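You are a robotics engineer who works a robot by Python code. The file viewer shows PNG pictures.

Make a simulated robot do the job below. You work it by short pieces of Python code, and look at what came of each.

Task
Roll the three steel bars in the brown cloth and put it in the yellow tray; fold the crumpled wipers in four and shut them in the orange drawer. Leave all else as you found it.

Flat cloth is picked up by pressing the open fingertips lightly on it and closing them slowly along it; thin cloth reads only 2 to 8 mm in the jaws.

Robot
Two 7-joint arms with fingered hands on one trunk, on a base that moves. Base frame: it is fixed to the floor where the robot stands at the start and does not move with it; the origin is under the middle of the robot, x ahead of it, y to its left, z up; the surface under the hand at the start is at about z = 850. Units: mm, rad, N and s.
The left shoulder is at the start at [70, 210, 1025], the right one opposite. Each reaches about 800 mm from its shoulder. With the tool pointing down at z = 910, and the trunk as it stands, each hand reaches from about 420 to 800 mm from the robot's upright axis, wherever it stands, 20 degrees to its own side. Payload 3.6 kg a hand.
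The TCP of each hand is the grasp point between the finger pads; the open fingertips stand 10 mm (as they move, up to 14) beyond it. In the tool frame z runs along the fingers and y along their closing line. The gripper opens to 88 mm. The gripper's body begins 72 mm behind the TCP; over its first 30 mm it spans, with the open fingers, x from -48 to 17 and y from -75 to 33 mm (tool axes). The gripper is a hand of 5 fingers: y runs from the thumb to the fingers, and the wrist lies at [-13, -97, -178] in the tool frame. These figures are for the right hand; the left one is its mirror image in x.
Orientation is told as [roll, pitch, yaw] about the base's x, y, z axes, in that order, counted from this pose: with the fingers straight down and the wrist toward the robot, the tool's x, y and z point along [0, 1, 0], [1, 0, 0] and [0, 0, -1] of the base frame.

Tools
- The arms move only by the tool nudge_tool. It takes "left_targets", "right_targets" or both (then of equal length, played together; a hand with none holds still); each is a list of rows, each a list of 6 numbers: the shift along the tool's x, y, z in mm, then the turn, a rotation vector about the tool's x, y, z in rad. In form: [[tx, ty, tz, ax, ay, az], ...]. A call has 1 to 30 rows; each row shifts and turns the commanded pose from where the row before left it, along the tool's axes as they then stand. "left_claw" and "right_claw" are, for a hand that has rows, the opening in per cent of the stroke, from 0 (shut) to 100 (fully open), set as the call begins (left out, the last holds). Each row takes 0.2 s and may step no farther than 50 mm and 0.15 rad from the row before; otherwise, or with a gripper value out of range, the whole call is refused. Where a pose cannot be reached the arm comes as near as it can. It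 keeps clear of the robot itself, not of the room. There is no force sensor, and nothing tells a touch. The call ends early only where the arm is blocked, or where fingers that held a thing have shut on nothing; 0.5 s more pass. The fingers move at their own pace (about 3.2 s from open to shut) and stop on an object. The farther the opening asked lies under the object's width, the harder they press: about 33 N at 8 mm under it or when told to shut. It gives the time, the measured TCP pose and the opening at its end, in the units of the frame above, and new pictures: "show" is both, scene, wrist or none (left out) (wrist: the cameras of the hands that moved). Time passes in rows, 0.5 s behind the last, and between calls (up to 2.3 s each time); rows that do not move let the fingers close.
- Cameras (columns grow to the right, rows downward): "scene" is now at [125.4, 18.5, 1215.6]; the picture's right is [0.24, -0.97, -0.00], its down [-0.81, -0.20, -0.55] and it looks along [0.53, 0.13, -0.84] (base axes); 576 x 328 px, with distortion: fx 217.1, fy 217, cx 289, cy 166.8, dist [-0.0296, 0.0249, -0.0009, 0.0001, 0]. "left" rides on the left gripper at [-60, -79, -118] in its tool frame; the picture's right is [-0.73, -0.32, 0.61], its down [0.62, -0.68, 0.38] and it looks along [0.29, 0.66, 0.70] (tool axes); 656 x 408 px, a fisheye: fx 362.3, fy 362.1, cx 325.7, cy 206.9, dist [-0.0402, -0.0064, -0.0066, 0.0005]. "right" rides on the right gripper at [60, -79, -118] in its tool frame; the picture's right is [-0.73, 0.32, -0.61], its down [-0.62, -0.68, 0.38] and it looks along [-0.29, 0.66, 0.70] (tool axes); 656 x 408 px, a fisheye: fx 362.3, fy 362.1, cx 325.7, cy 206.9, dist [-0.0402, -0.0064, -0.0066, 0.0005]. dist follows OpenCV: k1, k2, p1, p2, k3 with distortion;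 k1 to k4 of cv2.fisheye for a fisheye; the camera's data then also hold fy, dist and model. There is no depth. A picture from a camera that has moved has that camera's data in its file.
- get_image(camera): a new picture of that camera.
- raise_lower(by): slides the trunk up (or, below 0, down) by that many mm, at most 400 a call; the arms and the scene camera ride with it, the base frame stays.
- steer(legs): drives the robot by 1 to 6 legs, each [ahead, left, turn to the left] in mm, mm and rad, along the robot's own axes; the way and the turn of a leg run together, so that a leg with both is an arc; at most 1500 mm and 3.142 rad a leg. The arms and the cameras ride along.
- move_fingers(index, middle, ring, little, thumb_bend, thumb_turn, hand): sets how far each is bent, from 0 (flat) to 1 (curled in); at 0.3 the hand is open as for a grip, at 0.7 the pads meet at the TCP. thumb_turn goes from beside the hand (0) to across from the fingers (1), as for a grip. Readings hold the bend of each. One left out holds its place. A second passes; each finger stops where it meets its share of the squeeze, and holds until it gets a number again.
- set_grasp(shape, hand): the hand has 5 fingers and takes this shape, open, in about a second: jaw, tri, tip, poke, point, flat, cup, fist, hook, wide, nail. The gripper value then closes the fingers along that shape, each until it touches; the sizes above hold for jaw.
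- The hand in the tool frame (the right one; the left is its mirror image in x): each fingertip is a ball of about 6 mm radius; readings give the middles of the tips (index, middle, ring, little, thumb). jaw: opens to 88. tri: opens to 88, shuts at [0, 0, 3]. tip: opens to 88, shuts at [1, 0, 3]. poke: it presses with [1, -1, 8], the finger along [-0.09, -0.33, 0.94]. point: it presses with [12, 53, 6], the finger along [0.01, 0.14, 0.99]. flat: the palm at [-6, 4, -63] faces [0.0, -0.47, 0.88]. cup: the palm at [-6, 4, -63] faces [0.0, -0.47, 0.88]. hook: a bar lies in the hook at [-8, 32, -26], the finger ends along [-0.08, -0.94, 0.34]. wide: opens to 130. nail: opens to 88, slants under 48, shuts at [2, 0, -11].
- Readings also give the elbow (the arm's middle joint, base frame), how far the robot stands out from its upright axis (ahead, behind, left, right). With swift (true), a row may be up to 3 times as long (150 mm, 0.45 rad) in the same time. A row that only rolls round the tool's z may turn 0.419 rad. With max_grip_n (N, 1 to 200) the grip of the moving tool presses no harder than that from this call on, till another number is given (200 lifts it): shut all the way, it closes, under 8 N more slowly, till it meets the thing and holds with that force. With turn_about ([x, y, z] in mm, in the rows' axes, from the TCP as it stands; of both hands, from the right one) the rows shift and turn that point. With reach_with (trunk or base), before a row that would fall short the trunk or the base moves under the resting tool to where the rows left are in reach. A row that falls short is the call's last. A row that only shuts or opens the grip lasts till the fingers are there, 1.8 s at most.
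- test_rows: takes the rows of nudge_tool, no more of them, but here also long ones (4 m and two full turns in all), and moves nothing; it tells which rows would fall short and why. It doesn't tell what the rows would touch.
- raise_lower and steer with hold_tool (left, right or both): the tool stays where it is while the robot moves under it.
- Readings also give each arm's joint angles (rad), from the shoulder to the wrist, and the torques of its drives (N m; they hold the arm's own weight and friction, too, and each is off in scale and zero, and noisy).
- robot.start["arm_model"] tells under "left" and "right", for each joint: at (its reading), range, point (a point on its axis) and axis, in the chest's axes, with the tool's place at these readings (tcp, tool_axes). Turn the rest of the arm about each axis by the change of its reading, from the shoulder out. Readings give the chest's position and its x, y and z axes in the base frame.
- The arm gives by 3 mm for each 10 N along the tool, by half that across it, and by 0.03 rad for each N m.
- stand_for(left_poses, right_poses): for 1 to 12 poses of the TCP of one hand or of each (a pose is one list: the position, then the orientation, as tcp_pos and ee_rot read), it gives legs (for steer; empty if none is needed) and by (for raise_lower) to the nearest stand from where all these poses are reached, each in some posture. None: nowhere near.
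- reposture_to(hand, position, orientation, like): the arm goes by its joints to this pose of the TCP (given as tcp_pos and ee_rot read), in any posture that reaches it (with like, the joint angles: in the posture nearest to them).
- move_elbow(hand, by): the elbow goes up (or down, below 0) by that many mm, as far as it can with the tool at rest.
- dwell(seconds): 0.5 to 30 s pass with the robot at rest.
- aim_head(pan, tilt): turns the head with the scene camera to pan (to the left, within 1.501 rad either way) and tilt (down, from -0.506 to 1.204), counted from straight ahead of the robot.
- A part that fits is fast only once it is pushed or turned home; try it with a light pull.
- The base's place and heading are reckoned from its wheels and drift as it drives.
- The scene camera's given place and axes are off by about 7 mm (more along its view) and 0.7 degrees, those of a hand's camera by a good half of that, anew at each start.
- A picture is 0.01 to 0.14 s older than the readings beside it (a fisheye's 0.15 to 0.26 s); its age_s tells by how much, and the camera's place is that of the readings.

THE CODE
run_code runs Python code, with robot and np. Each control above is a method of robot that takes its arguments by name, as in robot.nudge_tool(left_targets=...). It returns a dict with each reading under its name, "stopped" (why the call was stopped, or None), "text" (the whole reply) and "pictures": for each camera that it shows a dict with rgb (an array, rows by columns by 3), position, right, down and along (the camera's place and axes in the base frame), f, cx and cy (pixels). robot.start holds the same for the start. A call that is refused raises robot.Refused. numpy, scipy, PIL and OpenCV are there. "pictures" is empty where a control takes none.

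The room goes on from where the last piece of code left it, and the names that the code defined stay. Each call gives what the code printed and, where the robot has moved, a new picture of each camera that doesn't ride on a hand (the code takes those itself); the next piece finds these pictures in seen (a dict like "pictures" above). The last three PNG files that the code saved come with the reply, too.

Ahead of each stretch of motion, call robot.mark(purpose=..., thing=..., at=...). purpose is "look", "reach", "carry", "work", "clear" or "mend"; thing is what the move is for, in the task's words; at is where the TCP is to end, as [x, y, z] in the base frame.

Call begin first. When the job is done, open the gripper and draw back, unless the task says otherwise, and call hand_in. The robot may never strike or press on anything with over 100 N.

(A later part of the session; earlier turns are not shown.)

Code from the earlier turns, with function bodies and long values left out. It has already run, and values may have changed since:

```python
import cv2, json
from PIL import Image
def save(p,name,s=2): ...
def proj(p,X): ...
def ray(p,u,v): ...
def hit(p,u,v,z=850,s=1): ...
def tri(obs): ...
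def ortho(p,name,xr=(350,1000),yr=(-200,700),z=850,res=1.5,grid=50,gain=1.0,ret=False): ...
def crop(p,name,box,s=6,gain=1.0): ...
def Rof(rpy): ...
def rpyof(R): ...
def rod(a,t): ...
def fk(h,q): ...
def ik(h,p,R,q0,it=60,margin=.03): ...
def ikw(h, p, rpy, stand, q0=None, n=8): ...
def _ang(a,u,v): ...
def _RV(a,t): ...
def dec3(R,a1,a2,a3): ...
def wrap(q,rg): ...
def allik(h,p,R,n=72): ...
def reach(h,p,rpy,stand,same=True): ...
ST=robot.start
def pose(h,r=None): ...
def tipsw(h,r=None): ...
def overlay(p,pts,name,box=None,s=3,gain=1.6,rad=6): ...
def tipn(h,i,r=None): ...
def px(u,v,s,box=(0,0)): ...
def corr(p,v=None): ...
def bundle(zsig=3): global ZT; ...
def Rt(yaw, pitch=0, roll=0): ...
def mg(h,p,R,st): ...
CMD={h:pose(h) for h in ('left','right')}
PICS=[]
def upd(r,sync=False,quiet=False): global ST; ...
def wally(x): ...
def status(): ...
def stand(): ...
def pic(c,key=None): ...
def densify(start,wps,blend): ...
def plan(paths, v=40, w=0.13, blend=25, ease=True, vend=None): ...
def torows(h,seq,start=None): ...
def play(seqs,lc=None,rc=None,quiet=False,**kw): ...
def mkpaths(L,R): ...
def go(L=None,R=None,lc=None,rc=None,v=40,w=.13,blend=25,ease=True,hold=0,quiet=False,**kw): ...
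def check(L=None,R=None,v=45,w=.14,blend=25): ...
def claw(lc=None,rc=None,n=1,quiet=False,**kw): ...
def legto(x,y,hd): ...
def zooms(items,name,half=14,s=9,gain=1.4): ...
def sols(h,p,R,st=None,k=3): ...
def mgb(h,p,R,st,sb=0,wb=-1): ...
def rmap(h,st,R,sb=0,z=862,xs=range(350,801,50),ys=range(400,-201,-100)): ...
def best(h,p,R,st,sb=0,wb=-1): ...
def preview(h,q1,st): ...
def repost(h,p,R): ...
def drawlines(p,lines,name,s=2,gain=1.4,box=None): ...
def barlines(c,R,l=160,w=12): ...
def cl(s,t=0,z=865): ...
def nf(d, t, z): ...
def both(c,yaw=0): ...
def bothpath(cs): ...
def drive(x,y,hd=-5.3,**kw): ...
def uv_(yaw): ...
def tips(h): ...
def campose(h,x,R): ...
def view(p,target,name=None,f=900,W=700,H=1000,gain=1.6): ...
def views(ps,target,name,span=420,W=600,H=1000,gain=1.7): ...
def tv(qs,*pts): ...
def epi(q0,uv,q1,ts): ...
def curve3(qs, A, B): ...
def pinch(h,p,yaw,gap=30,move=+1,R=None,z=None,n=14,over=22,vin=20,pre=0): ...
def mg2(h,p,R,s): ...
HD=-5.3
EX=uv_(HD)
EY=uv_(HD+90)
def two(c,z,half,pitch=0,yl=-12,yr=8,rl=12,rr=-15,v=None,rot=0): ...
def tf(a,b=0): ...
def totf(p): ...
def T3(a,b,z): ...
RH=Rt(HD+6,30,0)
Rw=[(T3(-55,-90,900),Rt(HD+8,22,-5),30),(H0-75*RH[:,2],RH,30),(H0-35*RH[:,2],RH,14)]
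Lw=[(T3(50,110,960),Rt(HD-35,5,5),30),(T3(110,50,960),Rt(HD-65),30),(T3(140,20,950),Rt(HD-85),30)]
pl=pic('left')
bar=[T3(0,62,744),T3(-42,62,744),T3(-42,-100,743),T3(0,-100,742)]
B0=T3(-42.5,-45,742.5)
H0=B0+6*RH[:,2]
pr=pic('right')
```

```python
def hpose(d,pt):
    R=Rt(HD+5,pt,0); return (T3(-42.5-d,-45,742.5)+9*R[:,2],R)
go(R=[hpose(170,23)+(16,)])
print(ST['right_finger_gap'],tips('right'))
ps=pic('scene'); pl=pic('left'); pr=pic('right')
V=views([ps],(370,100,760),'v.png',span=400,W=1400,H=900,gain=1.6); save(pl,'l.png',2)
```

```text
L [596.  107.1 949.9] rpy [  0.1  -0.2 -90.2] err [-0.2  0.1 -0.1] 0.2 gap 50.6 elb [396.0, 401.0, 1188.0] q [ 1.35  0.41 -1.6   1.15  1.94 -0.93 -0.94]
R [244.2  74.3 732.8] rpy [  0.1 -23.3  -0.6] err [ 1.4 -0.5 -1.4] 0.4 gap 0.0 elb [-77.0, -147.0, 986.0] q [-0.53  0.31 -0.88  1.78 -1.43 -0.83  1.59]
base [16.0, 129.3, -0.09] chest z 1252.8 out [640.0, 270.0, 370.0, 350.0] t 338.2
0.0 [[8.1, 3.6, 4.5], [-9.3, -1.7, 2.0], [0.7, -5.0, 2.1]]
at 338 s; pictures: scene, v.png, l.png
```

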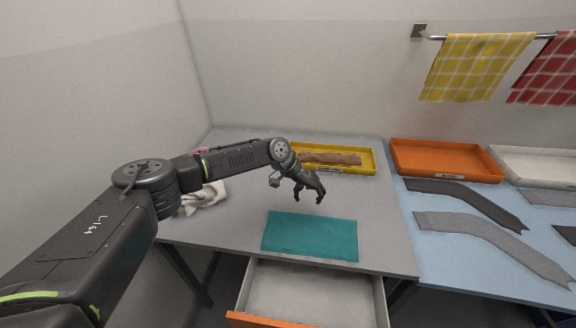

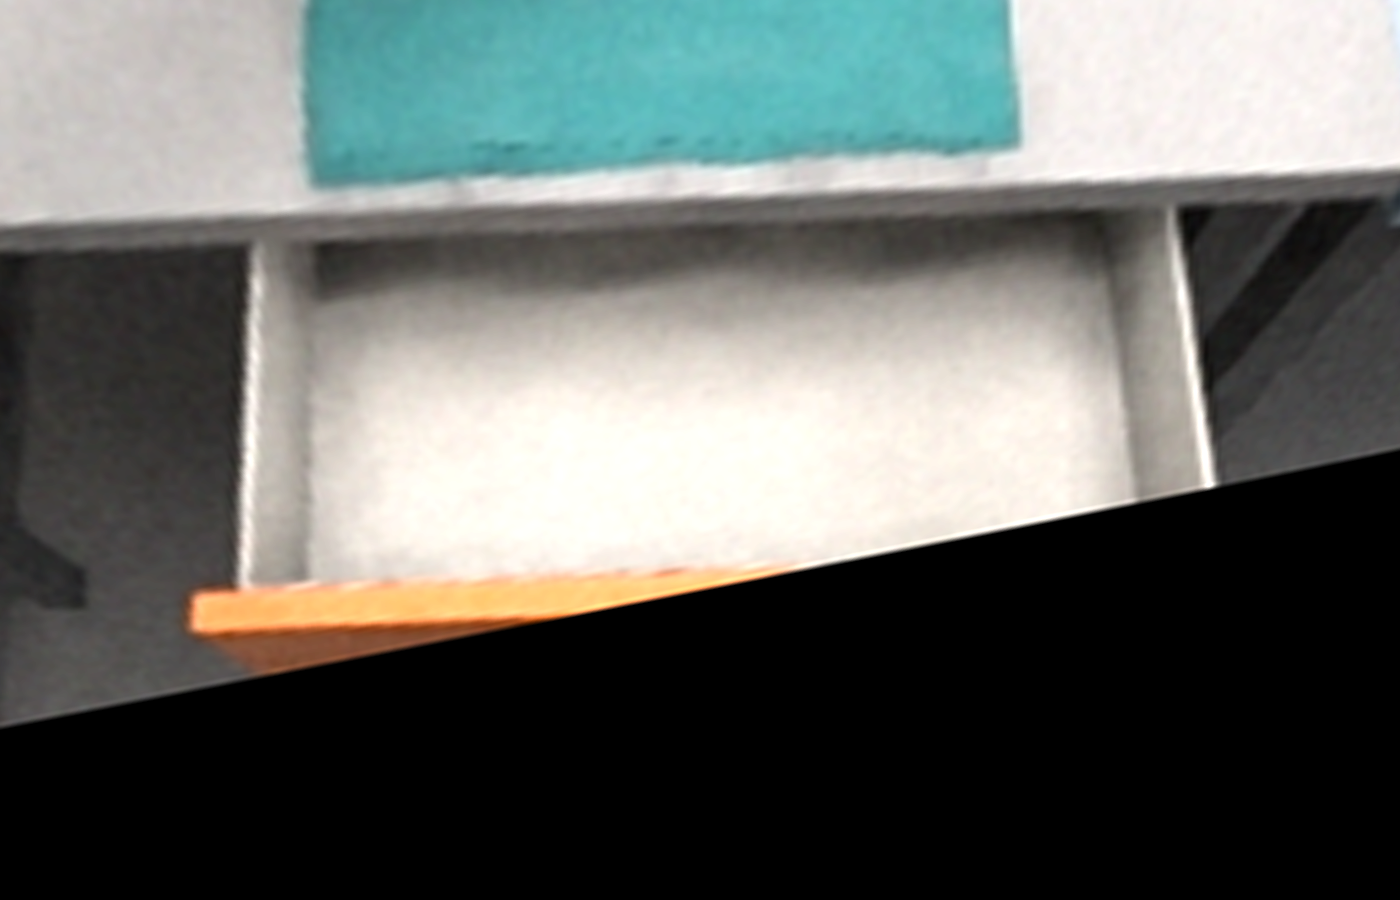

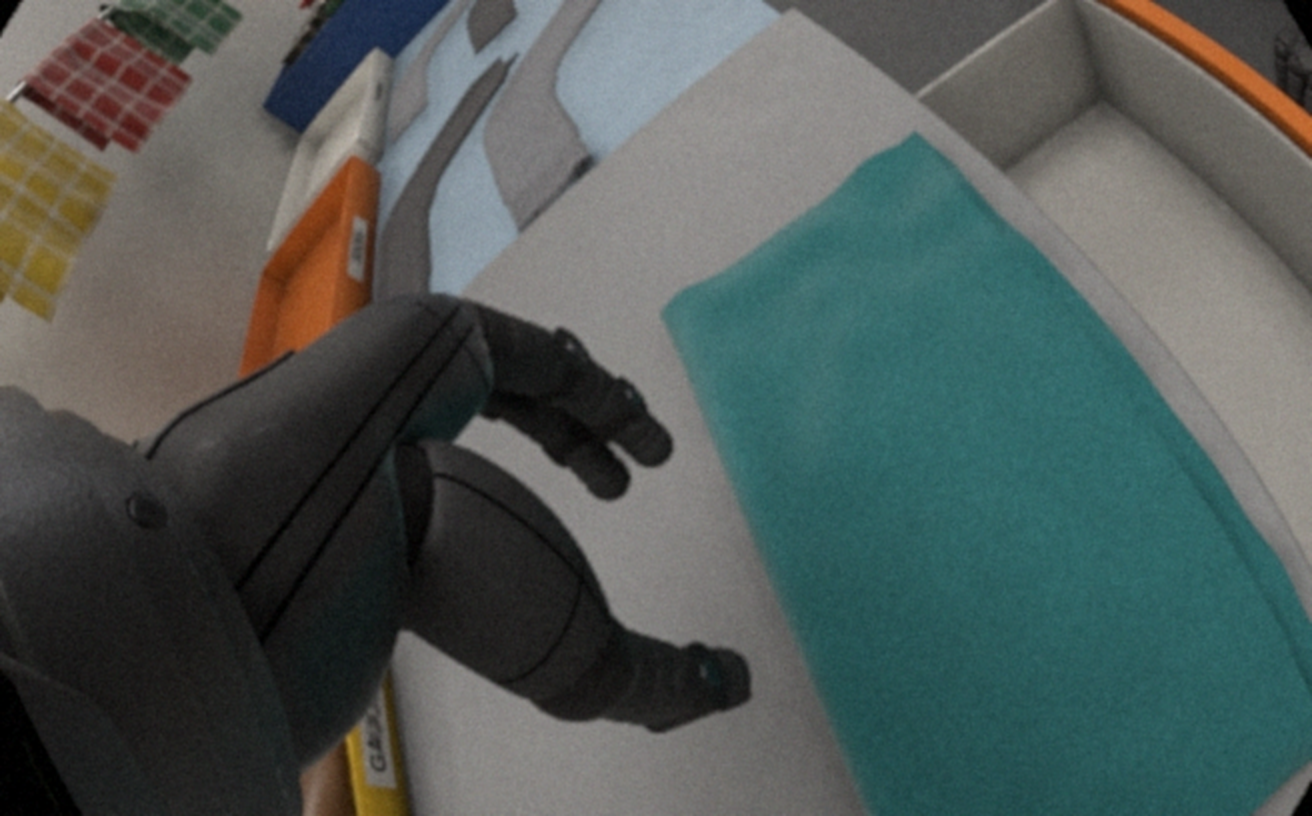

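```python
check(R=[hpose(255,16)])
for d,pt in ((215,19),(255,16)):
    go(R=[hpose(d,pt)+(7,)],quiet=True)
    e=pose('right')[0]-CMD['right'][0]; print(d,e.round(1),tips('right'))
    if e@EX>4: break
ps=pic('scene'); pl=pic('left'); save(pl,'l.png',2); save(ps,'s.png',2)
```

```text
every row is in reach
right fingertips at the last pose, as now bent (base frame): [[162.0, 90.0, 731.0], [156.0, 73.0, 732.0], [138.0, 61.0, 786.0], [136.0, 51.0, 789.0], [153.0, 82.0, 731.0]]
215 [ 1.7 -0.4 -1.9] [[6.8, 2.7, 3.0], [-7.7, -0.1, 0.4], [0.7, -5.0, 2.1]]
255 [ 1.2  0.1 -2.2] [[6.8, 2.7, 3.0], [-7.7, -1.4, 0.8], [0.7, -5.0, 2.1]]
at 343 s; pictures: scene, l.png, s.png
```

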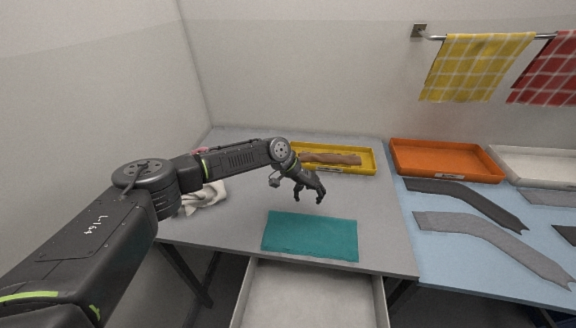

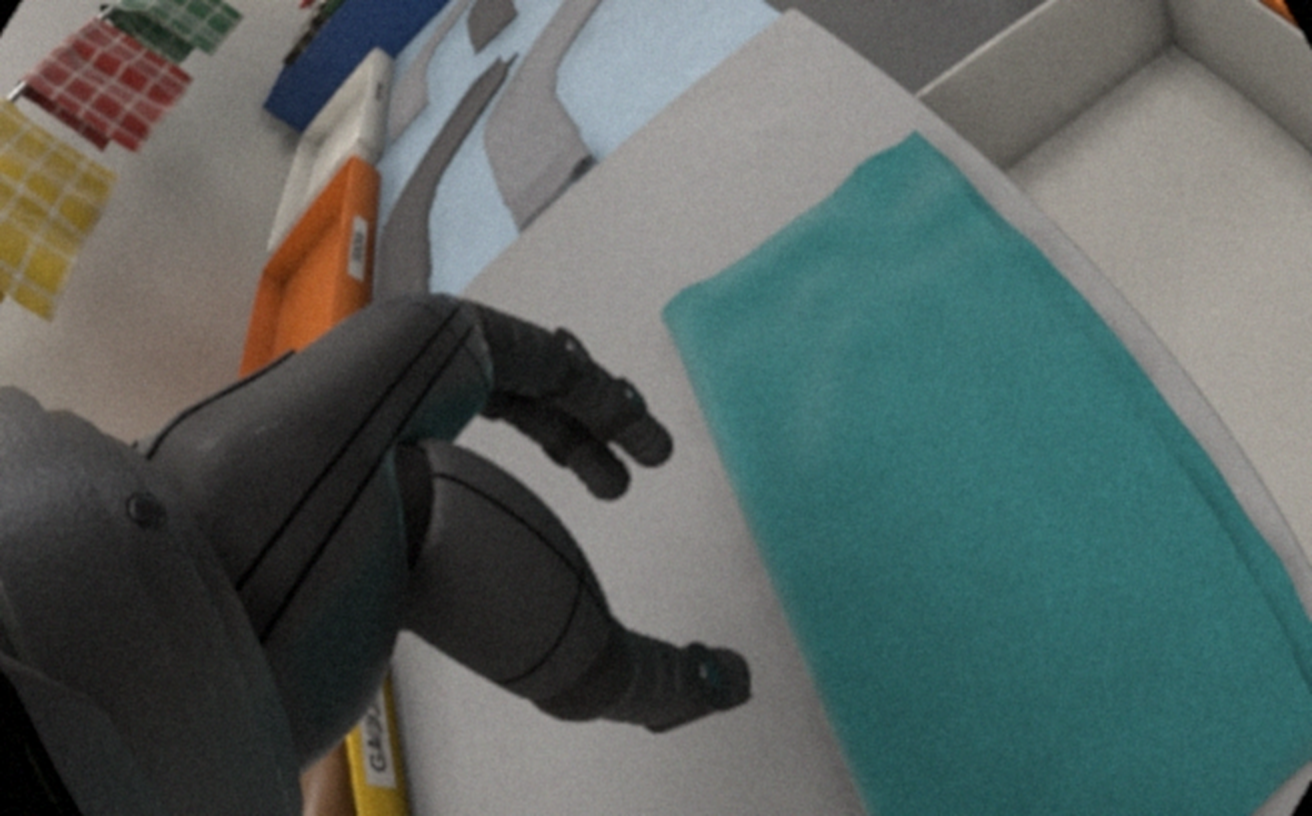

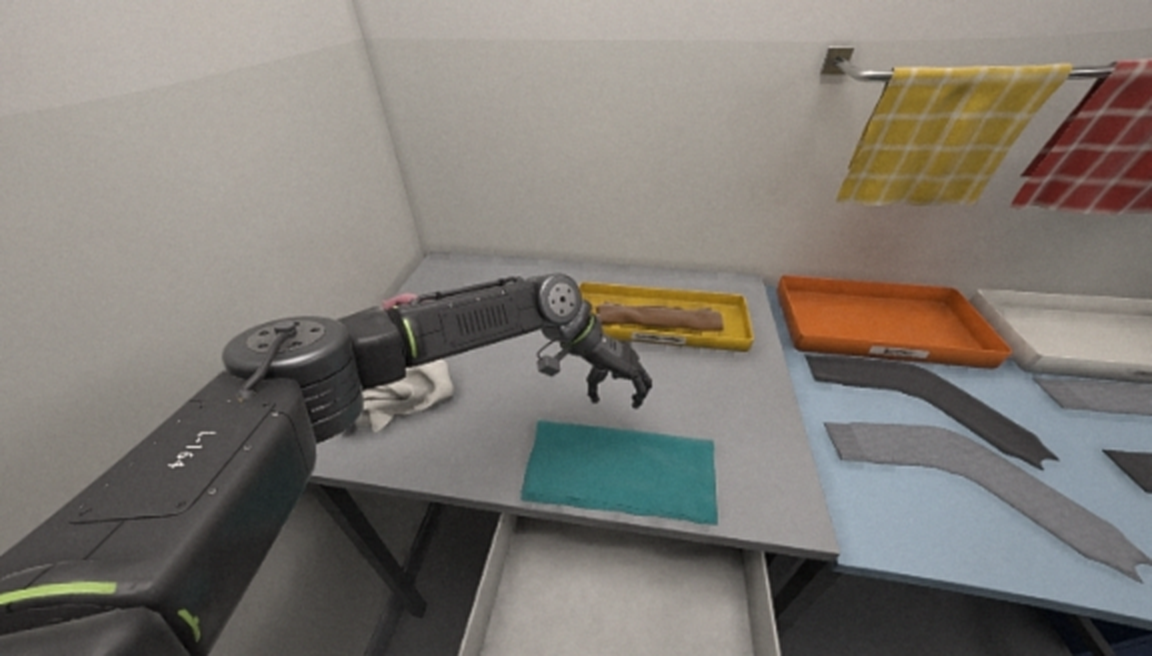

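```python
x,R=CMD['right']
Rw=[(x-32*R[:,2]+[3,0,0],R,12),(T3(-292,-75,848),Rt(HD+30,12),28),(T3(-170,-65,880),Rt(HD+62,4),36),(T3(15,-5,925),Rt(HD+90),36)]
check(R=Rw)
robot.mark(purpose='clear',thing='orange drawer',at=Rw[0][0].round(1).tolist())
claw(rc=27,max_grip_n=8,quiet=True); print(ST['right_finger_gap'],tips('right'))
go(R=Rw[:2],blend=25,quiet=True)
robot.mark(purpose='reach',thing='teal wiper',at=Rw[-1][0].round(1).tolist())
go(R=Rw[2:],rc=50,blend=40)
ps=pic('scene'); pl=pic('left'); pr=pic('right')
def orthot(p,name,ar=(-30,200),br=(-170,170),z=853,res=3,grid=20,gain=1.5,marks=()):
    As=np.arange(ar[1],ar[0],-1/res); Bs=np.arange(br[1],br[0],-1/res); A_,B_=np.meshgrid(As,Bs,indexing='ij')
    X=np.array([455.,100,z])+A_[...,None]*EX+B_[...,None]*EY; uv=proj(p,X).astype(np.float32)
    im=np.clip(cv2.remap(p['rgb'],uv[...,0],uv[...,1],cv2.INTER_CUBIC)*float(gain),0,255).astype(np.uint8); ov=im.copy()
    ga=range(int(np.ceil(ar[0]/grid))*grid,int(ar[1])+1,grid); gb=range(int(np.ceil(br[0]/grid))*grid,int(br[1])+1,grid)
    for a in ga: r_=int((ar[1]-a)*res); cv2.line(ov,(0,r_),(im.shape[1],r_),(255,0,255),1)
    for b in gb: c_=int((br[1]-b)*res); cv2.line(ov,(c_,0),(c_,im.shape[0]),(255,0,255),1)
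    im=cv2.addWeighted(im,.75,ov,.25,0)
    for a in ga: cv2.putText(im,str(a),(2,int((ar[1]-a)*res)-2),0,.45,(255,0,0),1)
    for b in gb: cv2.putText(im,str(b),(int((br[1]-b)*res)+2,12),0,.45,(255,0,0),1)
    for a,b in marks: cv2.circle(im,(int((br[1]-b)*res),int((ar[1]-a)*res)),int(6*res),(255,0,0),1)
    Image.fromarray(im).save(name)
orthot(pl,'o1.png'); orthot(pr,'o2.png',gain=1.8); orthot(ps,'o3.png')
```

```text
every row is in reach
right fingertips at the last pose, as now bent (base frame): [[463.0, 97.0, 922.0], [477.0, 92.0, 924.0], [490.0, 88.0, 980.0], [500.0, 86.0, 984.0], [469.0, 89.0, 923.0]]
27.4 [[6.8, 19.2, 2.3], [-7.9, 20.3, 4.1], [0.3, -20.9, 3.1]]
L [595.7 107.  950.5] rpy [  0.2  -0.2 -90.2] err [-0.5  0.   0.5] 0.3 gap 50.6 elb [396.0, 402.0, 1188.0] q [ 1.35  0.41 -1.6   1.16  1.94 -0.93 -0.93]
R [468.7  93.1 925.2] rpy [ 0.2  0.  84.6] err [-0.8 -0.5  0.2] 0.2 gap 49.2 elb [277.0, -223.0, 1076.0] q [ 0.86  0.48 -1.1   1.7   1.3  -1.18 -0.59]
base [16.0, 129.3, -0.09] chest z 1253.1 out [640.0, 270.0, 370.0, 400.0] t 349.1
at 349 s; pictures: scene, o1.png, o2.png, o3.png
```

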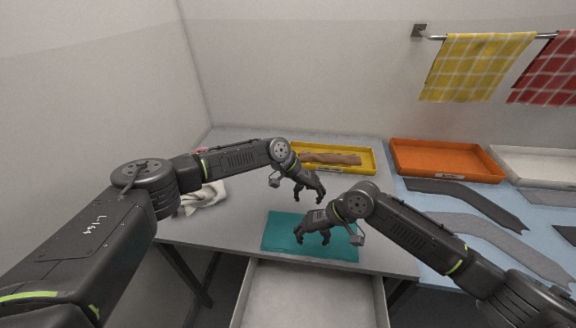

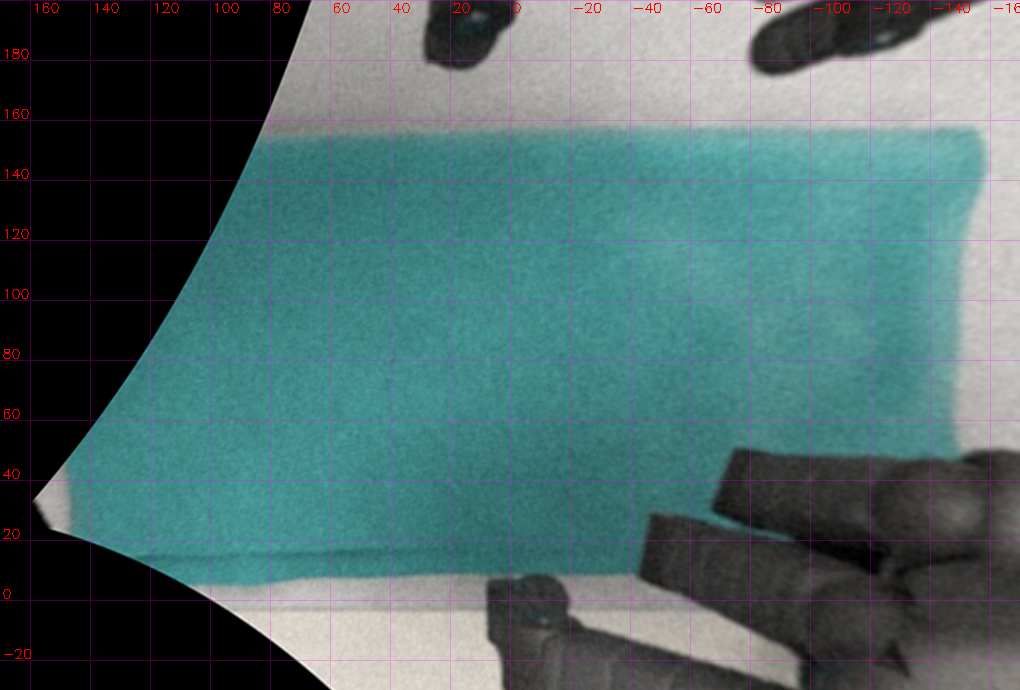

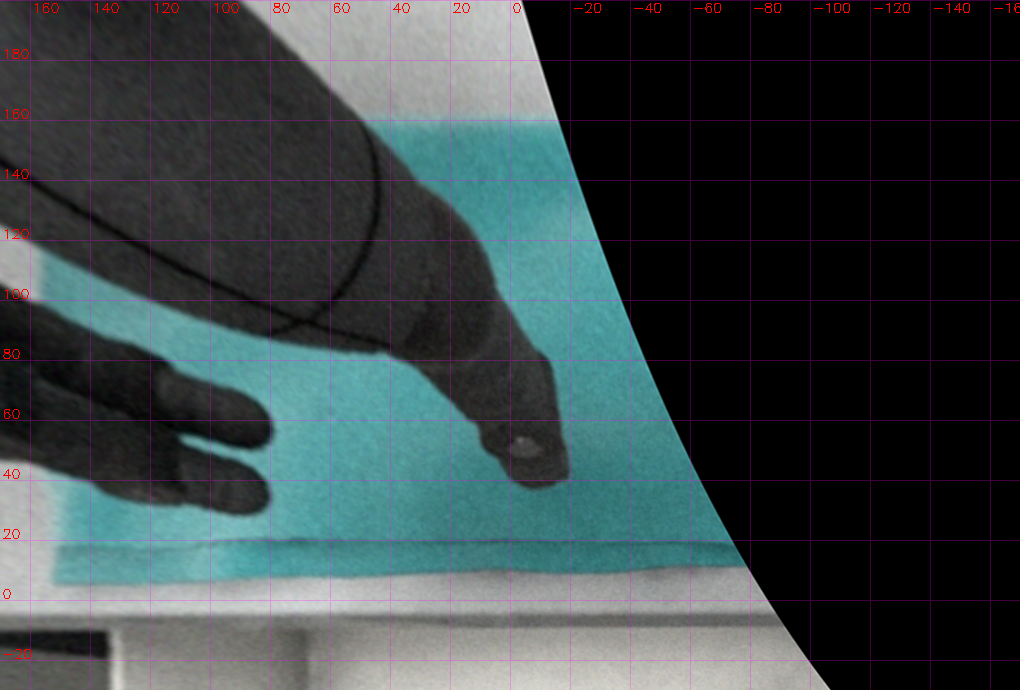

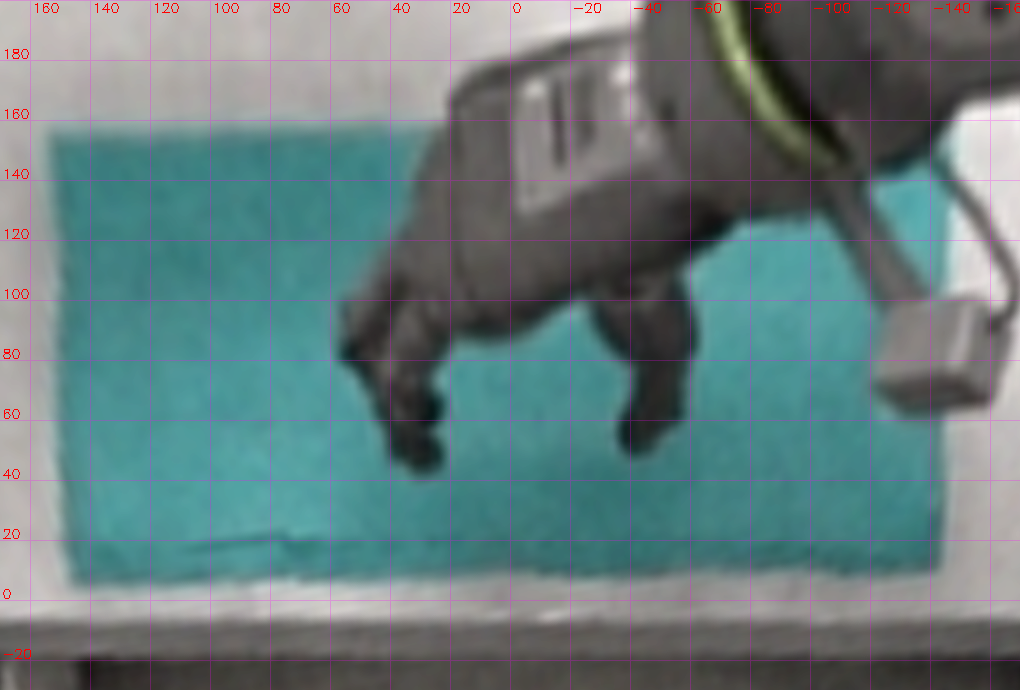

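```python
RN=Rt(HD+90); RF=Rt(HD-90)
pn=T3(26,1,860.2); pf=T3(142,2,861)
robot.mark(purpose='reach',thing='teal wiper',at=pn.round(1).tolist())
go(L=[(pf+[0,0,24],RF,22),(pf+[0,0,8],RF,9),(pf,RF,4)],R=[(pn+[0,0,24],RN,22),(pn+[0,0,8],RN,9),(pn,RN,4)],blend=8,max_grip_n=7.5,quiet=True)
print('down',ST['left_tcp_pos'],ST['right_tcp_pos'],tips('left'),tips('right'))
claw(lc=0,rc=0,n=3,quiet=True)
print('shut',ST['clock'],ST['left_tcp_pos'],ST['right_tcp_pos'],ST['left_finger_gap'],ST['right_finger_gap'],tips('left'),tips('right'))
pl=pic('left'); pr=pic('right')
V=views([pr],pn,'v0.png',span=140,W=1100,H=800,gain=2.0); V=views([pl],pf,'v1.png',span=140,W=1100,H=800,gain=1.8)
```

```text
down [596.4, 88.7, 862.6] [480.8, 97.6, 862.3] [[-6.3, 30.4, 5.1], [7.4, 31.0, 2.6], [0.0, -32.1, 2.8]] [[6.5, 31.3, 3.5], [-7.6, 30.8, 2.9], [-0.3, -31.0, 2.5]]
shut 354.7 [595.6, 87.9, 864.1] [480.5, 97.9, 862.4] 0.0 0.0 [[-7.2, 2.7, 3.2], [5.9, 3.0, 3.0], [-0.5, -10.0, 2.5]] [[8.5, 1.4, 3.1], [-7.3, 3.2, 3.2], [-1.4, -9.0, 3.9]]
at 355 s; pictures: scene, v0.png, v1.png
```

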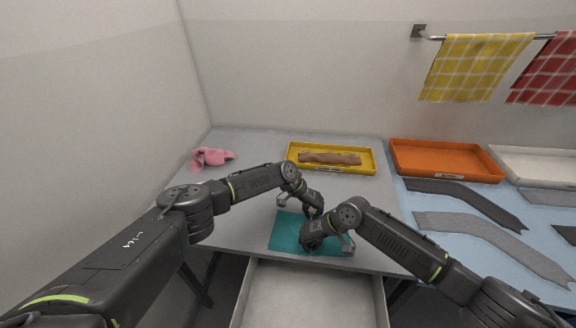

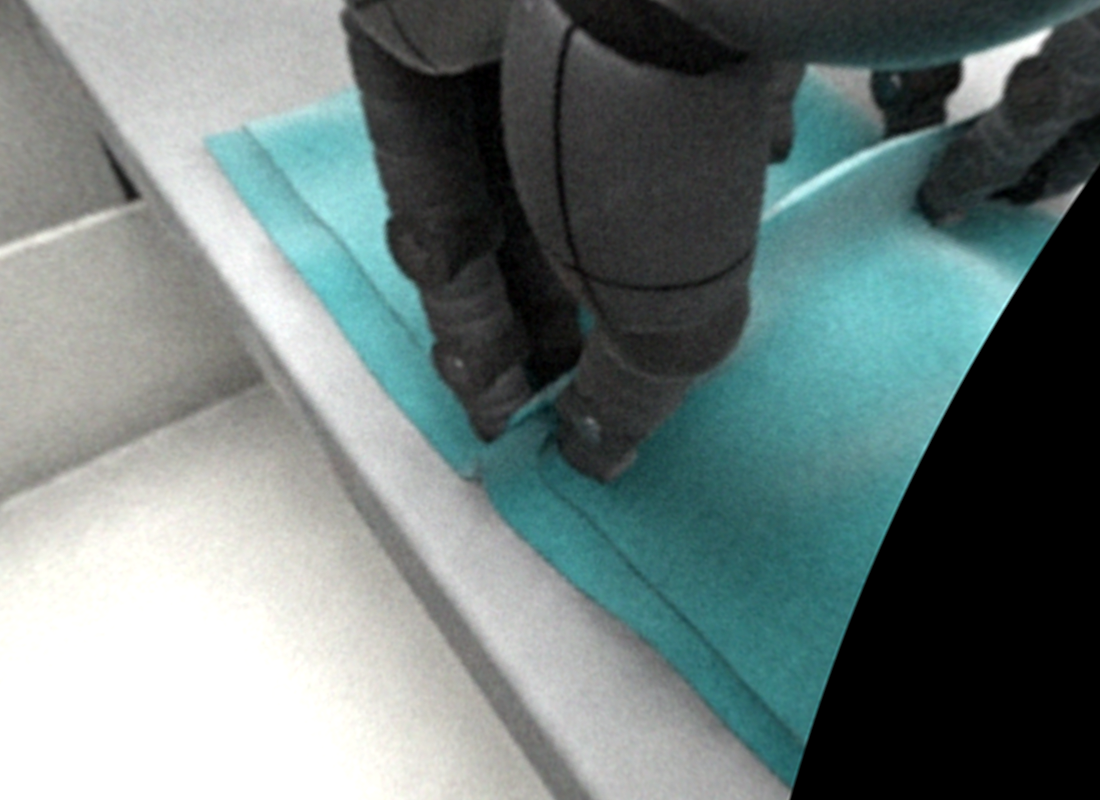

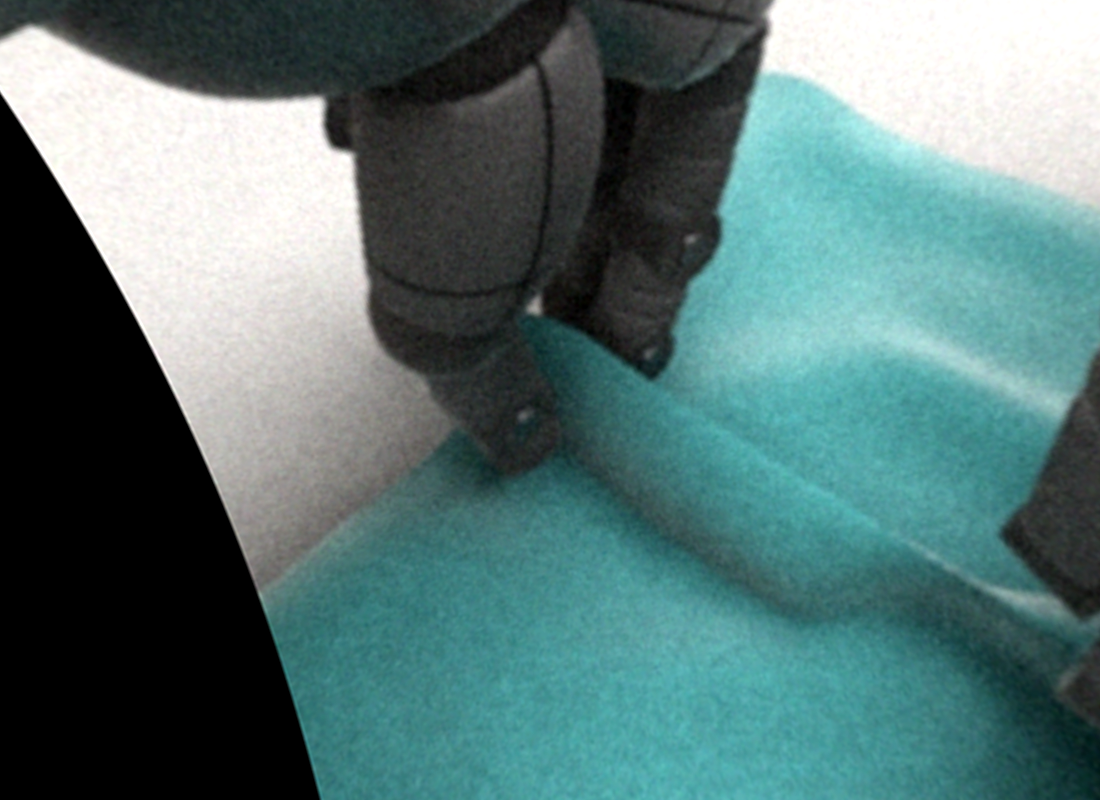

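```python
robot.mark(purpose='work',thing='teal wiper',at=(pn+[0,0,155]).round(1).tolist())
go(L=[(pf+[0,0,10],RF,5),(pf+[0,0,38],RF,12)],R=[(pn+[0,0,10],RN,5),(pn+[0,0,38],RN,12)],max_grip_n=7,quiet=True)
print(ST['left_finger_gap'],ST['right_finger_gap'],tips('left'),tips('right'))
pl=pic('left'); pr=pic('right'); ps=pic('scene')
V=views([pr],pn+[0,0,25],'v0.png',span=160,W=1100,H=800,gain=2.0); V=views([pl],pf+[0,0,25],'v1.png',span=160,W=1100,H=800,gain=1.8)
V=views([ps],pn+[30,0,15],'v2.png',span=240,W=1200,H=800,gain=1.6)
```

```text
0.0 0.0 [[-6.8, 3.1, 3.8], [5.9, 2.8, 3.7], [-0.5, -10.0, 2.5]] [[8.0, 2.2, 4.0], [-7.1, 4.3, 4.1], [-1.4, -9.0, 3.9]]
at 356 s; pictures: scene, v0.png, v1.png, v2.png
```

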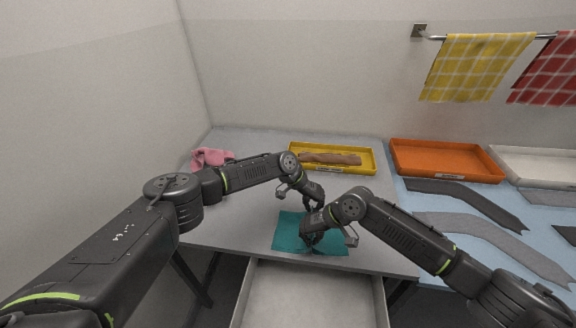

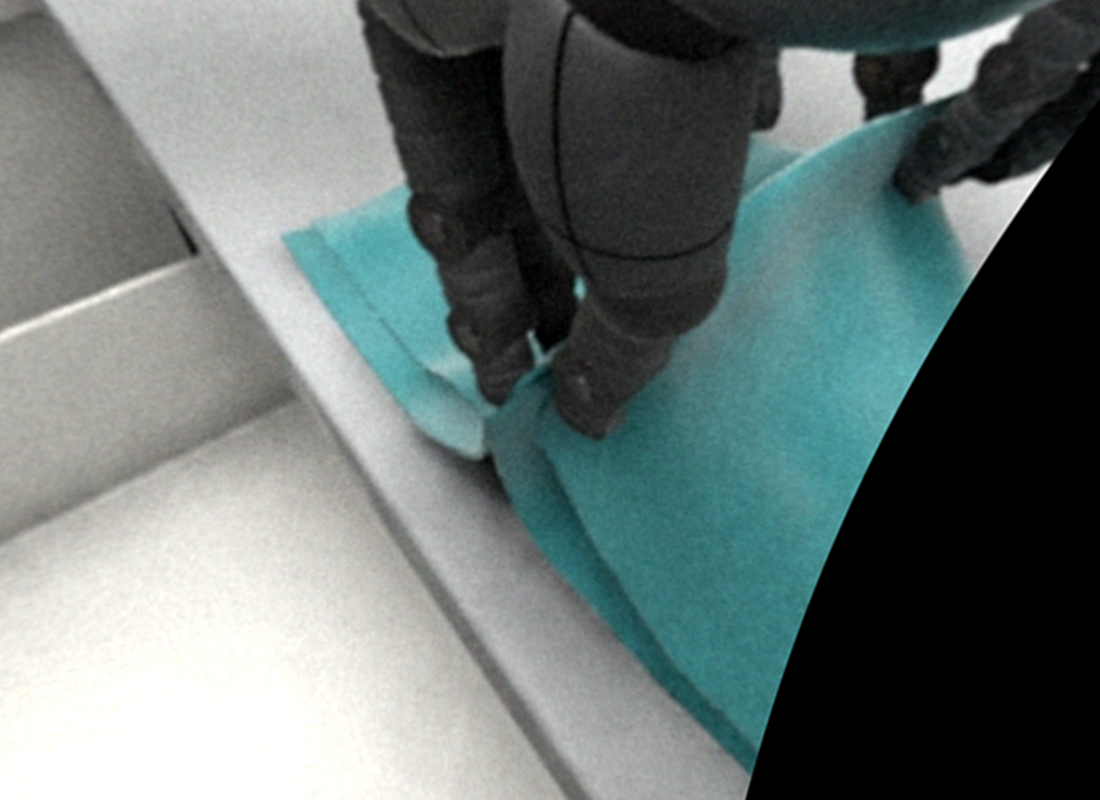

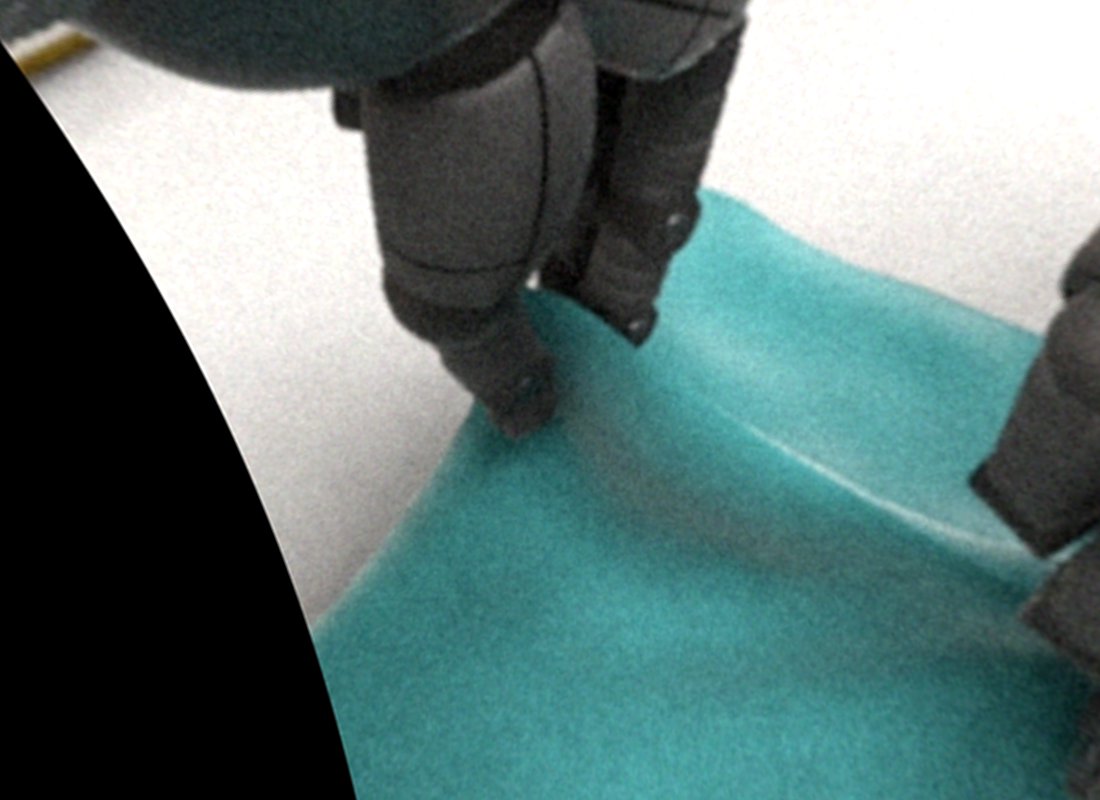

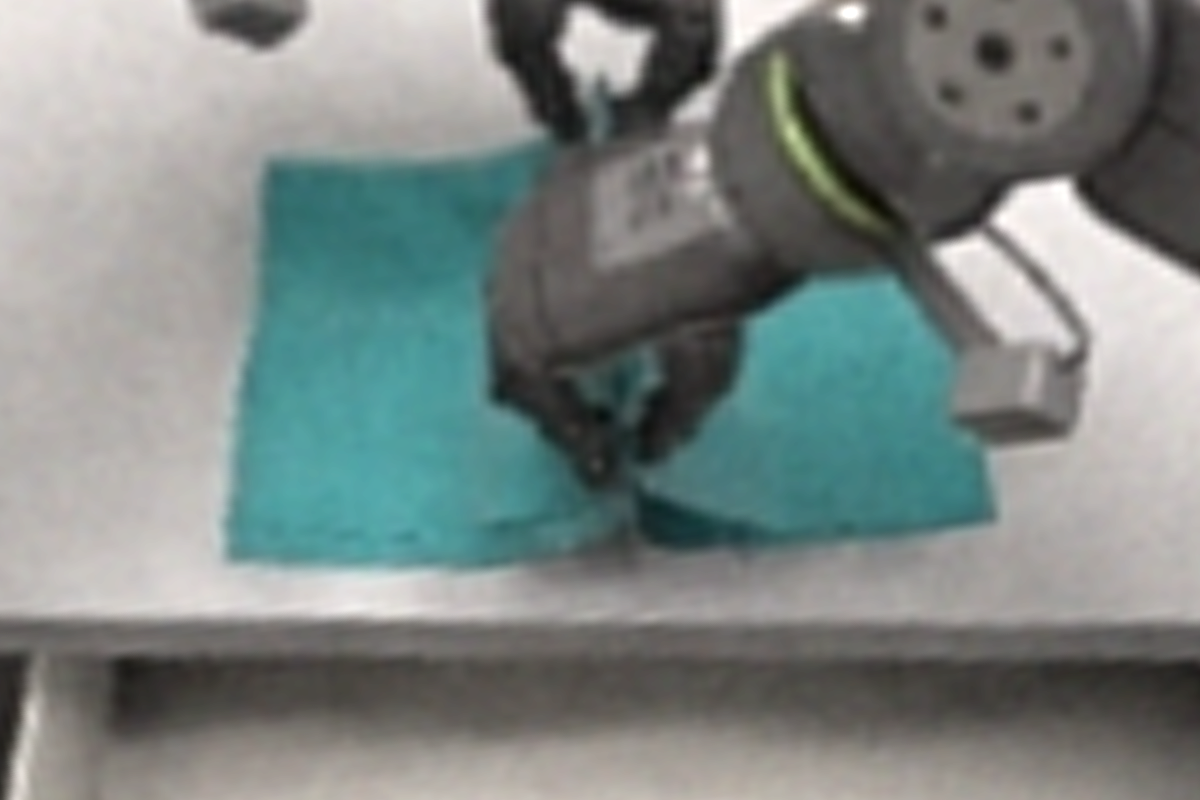

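```python
a=[corr(p) for p in PICS if p['cam']=='left' and abs(p['st']['clock']-338.2)<.3][0]
b=[corr(p) for p in PICS if p['cam']=='left' and 341<p['st']['clock']<345][0]
b2=dict(b); b2['position']=b['position']+85*EX
X=tri([(a,1102,100,2),(b2,1172,46,2)]); print('floor corner (at 170)',X,totf(X[0]))
s170=[corr(p) for p in PICS if p['cam']=='scene' and abs(p['st']['clock']-338.2)<.3][0]
q=view(s170,(370,100,760),None,f=900*np.linalg.norm(np.array([370,100,760.])-s170['position'])/400,W=1400,H=900)
for z in (690,700,710):
    print(z,'scene floor lines',[totf(hit(q,u,v,z)) for u,v in ((316,300),(305,570),(1108,240),(1135,495))],'left cam',[totf(hit(b,u,v,z,2)) for u,v in ((1172,46),(1010,165))])
for z in (790,800,810,820):
    print(z,'rim',[totf(hit(q,u,v,z)) for u,v in ((262,245),(250,580),(1165,212),(1208,485))],'left cam',[totf(hit(b,u,v,z,2)) for u,v in ((925,100),(1050,8))],'front',totf(hit(q,195,592,z)),totf(hit(q,190,632,z)))
```

```text
floor corner (at 170) (array([291.3, -99.5, 717.5]), [0.2, 0.2]) [-144.6 -213.8]
690 scene floor lines [array([ 24.8, 180.5]), array([-114.4,  182.3]), array([  40. , -221.1]), array([ -94.8, -218.3])] left cam [array([-252.9, -238.1]), array([ -65.5, -240.6])]
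700 scene floor lines [array([ 20.5, 178.2]), array([-116.9,  180. ]), array([  35.5, -218.2]), array([ -97.5, -215.5])] left cam [array([-244.5, -229.4]), array([ -62. , -231.8])]
710 scene floor lines [array([ 16.3, 175.9]), array([-119.3,  177.7]), array([  31.1, -215.3]), array([-100.3, -212.6])] left cam [array([-236.1, -220.7]), array([ -58.5, -223. ])]
790 rim [array([  9.5, 182.1]), array([-142.3,  181.8]), array([   7.8, -219.3]), array([-119. , -221.3])] left cam [array([ -26.7, -233.4]), array([-140.3, -236. ])] front [-146.4  204.4] [-163.2  205.7]
800 rim [array([  4.9, 179.4]), array([-144.8,  179.1]), array([   3.2, -216. ]), array([-121.8, -218. ])] left cam [array([ -23.3, -221.8]), array([-132.9, -224.3])] front [-148.8  201.4] [-165.3  202.6]
810 rim [array([  0.2, 176.7]), array([-147.2,  176.5]), array([  -1.4, -212.8]), array([-124.5, -214.7])] left cam [array([ -19.9, -210.1]), array([-125.5, -212.5])] front [-151.2  198.4] [-167.4  199.6]
820 rim [array([ -4.5, 174.1]), array([-149.6,  173.8]), array([  -6.1, -209.5]), array([-127.3, -211.4])] left cam [array([ -16.5, -198.5]), array([-118.1, -200.8])] front [-153.5  195.4] [-169.5  196.6]
at 356 s; pictures: none, as the robot has not moved
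```

```python
def sp(a,b,z,v=None,da=116,pt=0,rl=0):
    # near (right) and far (left) hand on the spine; pt>0 leans both so that the fingers point toward +b
    L=(T3(a+da,b,z),Rt(HD-90,-pt,rl)); R=(T3(a,b,z),Rt(HD+90,pt,-rl))
    return (L+(v,),R+(v,)) if v else (L,R)
def go2(wp,**kw): return go(L=[w[0] for w in wp],R=[w[1] for w in wp],**kw)
def check2(wp): check(L=[w[0] for w in wp],R=[w[1] for w in wp])
wp=[sp(26,1,1008,18),sp(-150,70,1008,24),sp(-186,125,900,22)]
check2(wp+[sp(-186,130,850),sp(-186,70,790),sp(-186,25,738)])
robot.mark(purpose='carry',thing='teal wiper',at=T3(-186,25,738).round(1).tolist())
go2(wp,blend=35,hold=1)
print(tips('left'),tips('right'))
pl=pic('left'); pr=pic('right'); ps=pic('scene')
V=views([ps,pl,pr],T3(-130,125,830),'v.png',span=300,W=660,H=800,gain=1.7)
```

```text
every row is in reach
left fingertips at the last pose, as now bent (base frame): [[380.0, 129.0, 734.0], [393.0, 128.0, 734.0], [409.0, 133.0, 793.0], [418.0, 134.0, 797.0], [388.0, 141.0, 735.0]]
right fingertips at the last pose, as now bent (base frame): [[264.0, 144.0, 735.0], [279.0, 145.0, 735.0], [292.0, 136.0, 794.0], [302.0, 134.0, 798.0], [273.0, 131.0, 736.0]]
L [395.8 230.6 900. ] rpy [  0.2  -0.1 -95.1] err [-1.  -0.3  0. ] 0.3 gap 0.0 elb [293.0, 567.0, 1192.0] q [ 1.26  1.04 -1.81  2.07  1.61 -0.66 -0.73]
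R [280.7 240.8 901.2] rpy [ 0.1  0.  84.5] err [-0.6 -0.8  1.2] 0.2 gap 0.0 elb [291.0, -149.0, 1053.0] q [ 0.86  0.23 -1.58  2.05  0.73 -1.09  0.23]
base [16.0, 129.3, -0.09] chest z 1253.4 out [440.0, 270.0, 530.0, 310.0] t 362.0
[[-6.8, 3.1, 3.8], [5.9, 2.8, 3.7], [-0.5, -10.0, 2.5]] [[8.0, 2.2, 4.0], [-7.1, 4.3, 4.1], [-1.4, -9.0, 3.9]]
at 362 s; pictures: scene, v.png
```

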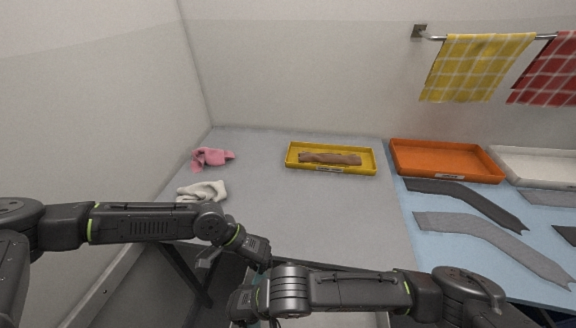

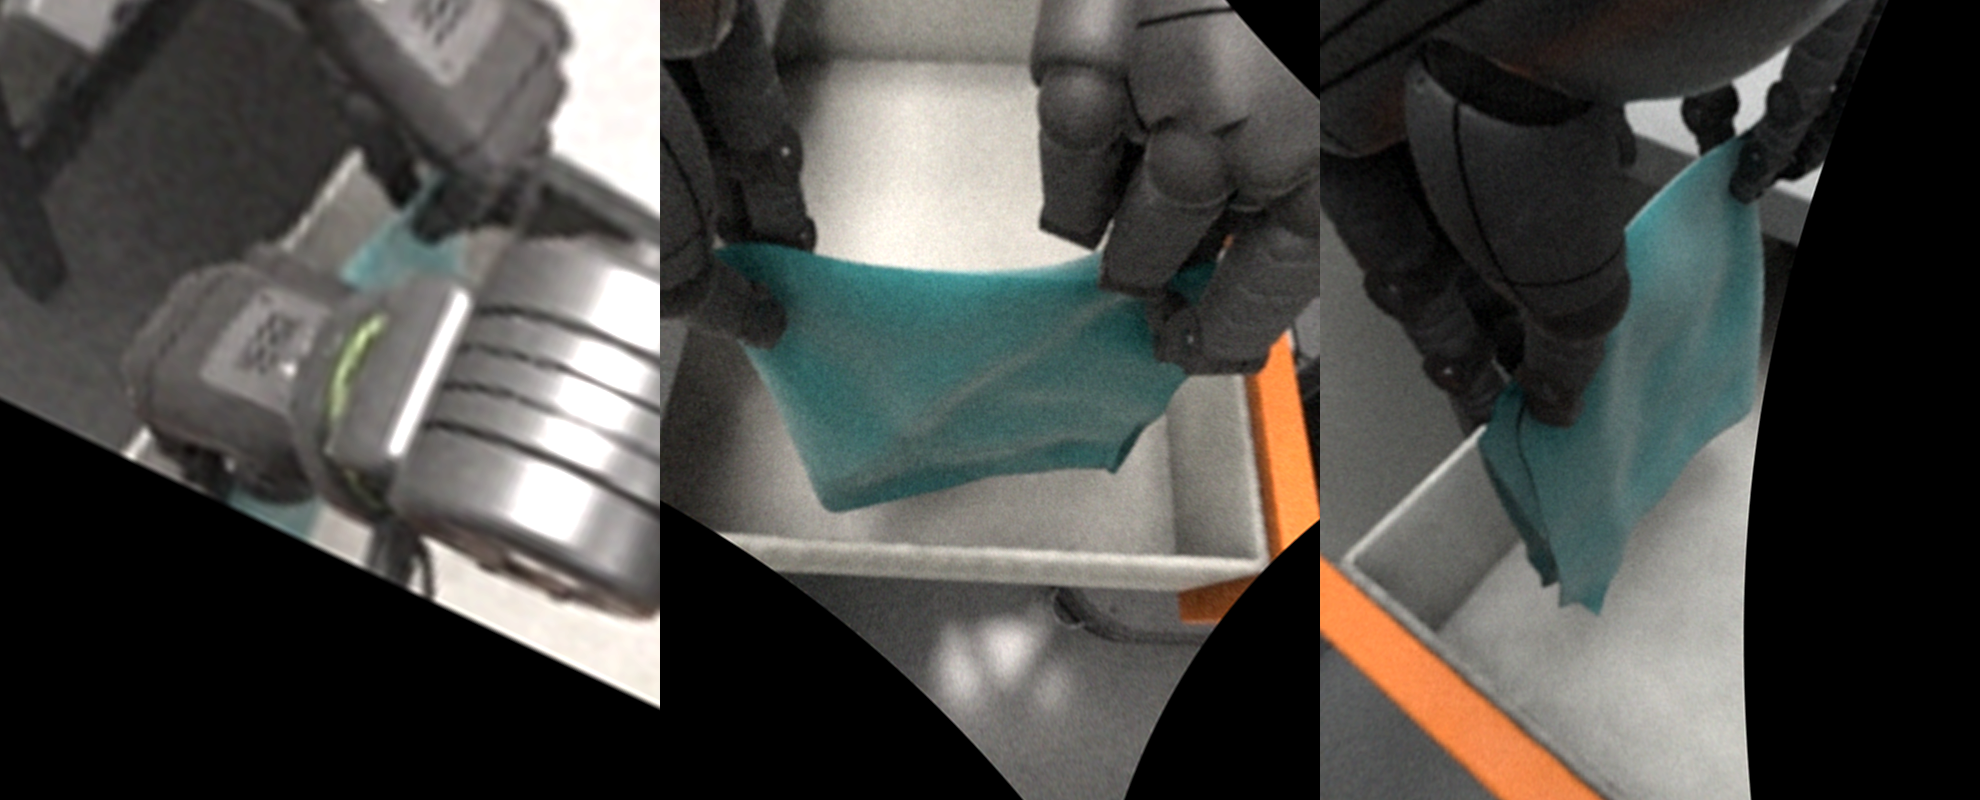

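```python
wp=[sp(-186,143,862,12),sp(-186,108,842,13,pt=3),sp(-186,58,792,14,pt=12),sp(-186,18,752,12,pt=22),sp(-186,2,740,7,pt=25)]
check2(wp)
go2(wp,blend=14)
print(tips('left'),tips('right'))
pl=pic('left'); pr=pic('right'); ps=pic('scene')
save(pl,'l.png',2); save(pr,'r.png',2)
```

```text
every row is in reach
left fingertips at the last pose, as now bent (base frame): [[378.0, 108.0, 735.0], [391.0, 106.0, 735.0], [405.0, 86.0, 792.0], [414.0, 85.0, 796.0], [386.0, 118.0, 742.0]]
right fingertips at the last pose, as now bent (base frame): [[262.0, 122.0, 738.0], [277.0, 123.0, 739.0], [288.0, 90.0, 789.0], [298.0, 86.0, 792.0], [271.0, 110.0, 734.0]]
L [384.6 107.8 739.8] rpy [  0.2  24.8 -95.3] err [-0.9 -0.7 -0.2] 0.3 gap 0.0 elb [365.0, 368.0, 1095.0] q [ 1.06  0.28 -1.95  1.5   1.07 -0.86 -0.13]
R [269.4 116.8 742.8] rpy [  1.1 -22.9  83.7] err [-0.6 -2.4  2.8] 2.4 gap 0.0 elb [234.0, -260.0, 1062.0] q [ 0.82  0.62 -2.04  1.71  0.8   0.12 -0.14]
base [16.0, 129.3, -0.09] chest z 1253.1 out [430.0, 270.0, 340.0, 440.0] t 367.7
[[-6.8, 3.1, 3.8], [5.9, 2.8, 3.7], [-0.5, -10.0, 2.5]] [[8.0, 2.2, 4.0], [-7.1, 4.3, 4.1], [-1.4, -9.0, 3.9]]
at 368 s; pictures: scene, l.png, r.png
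```

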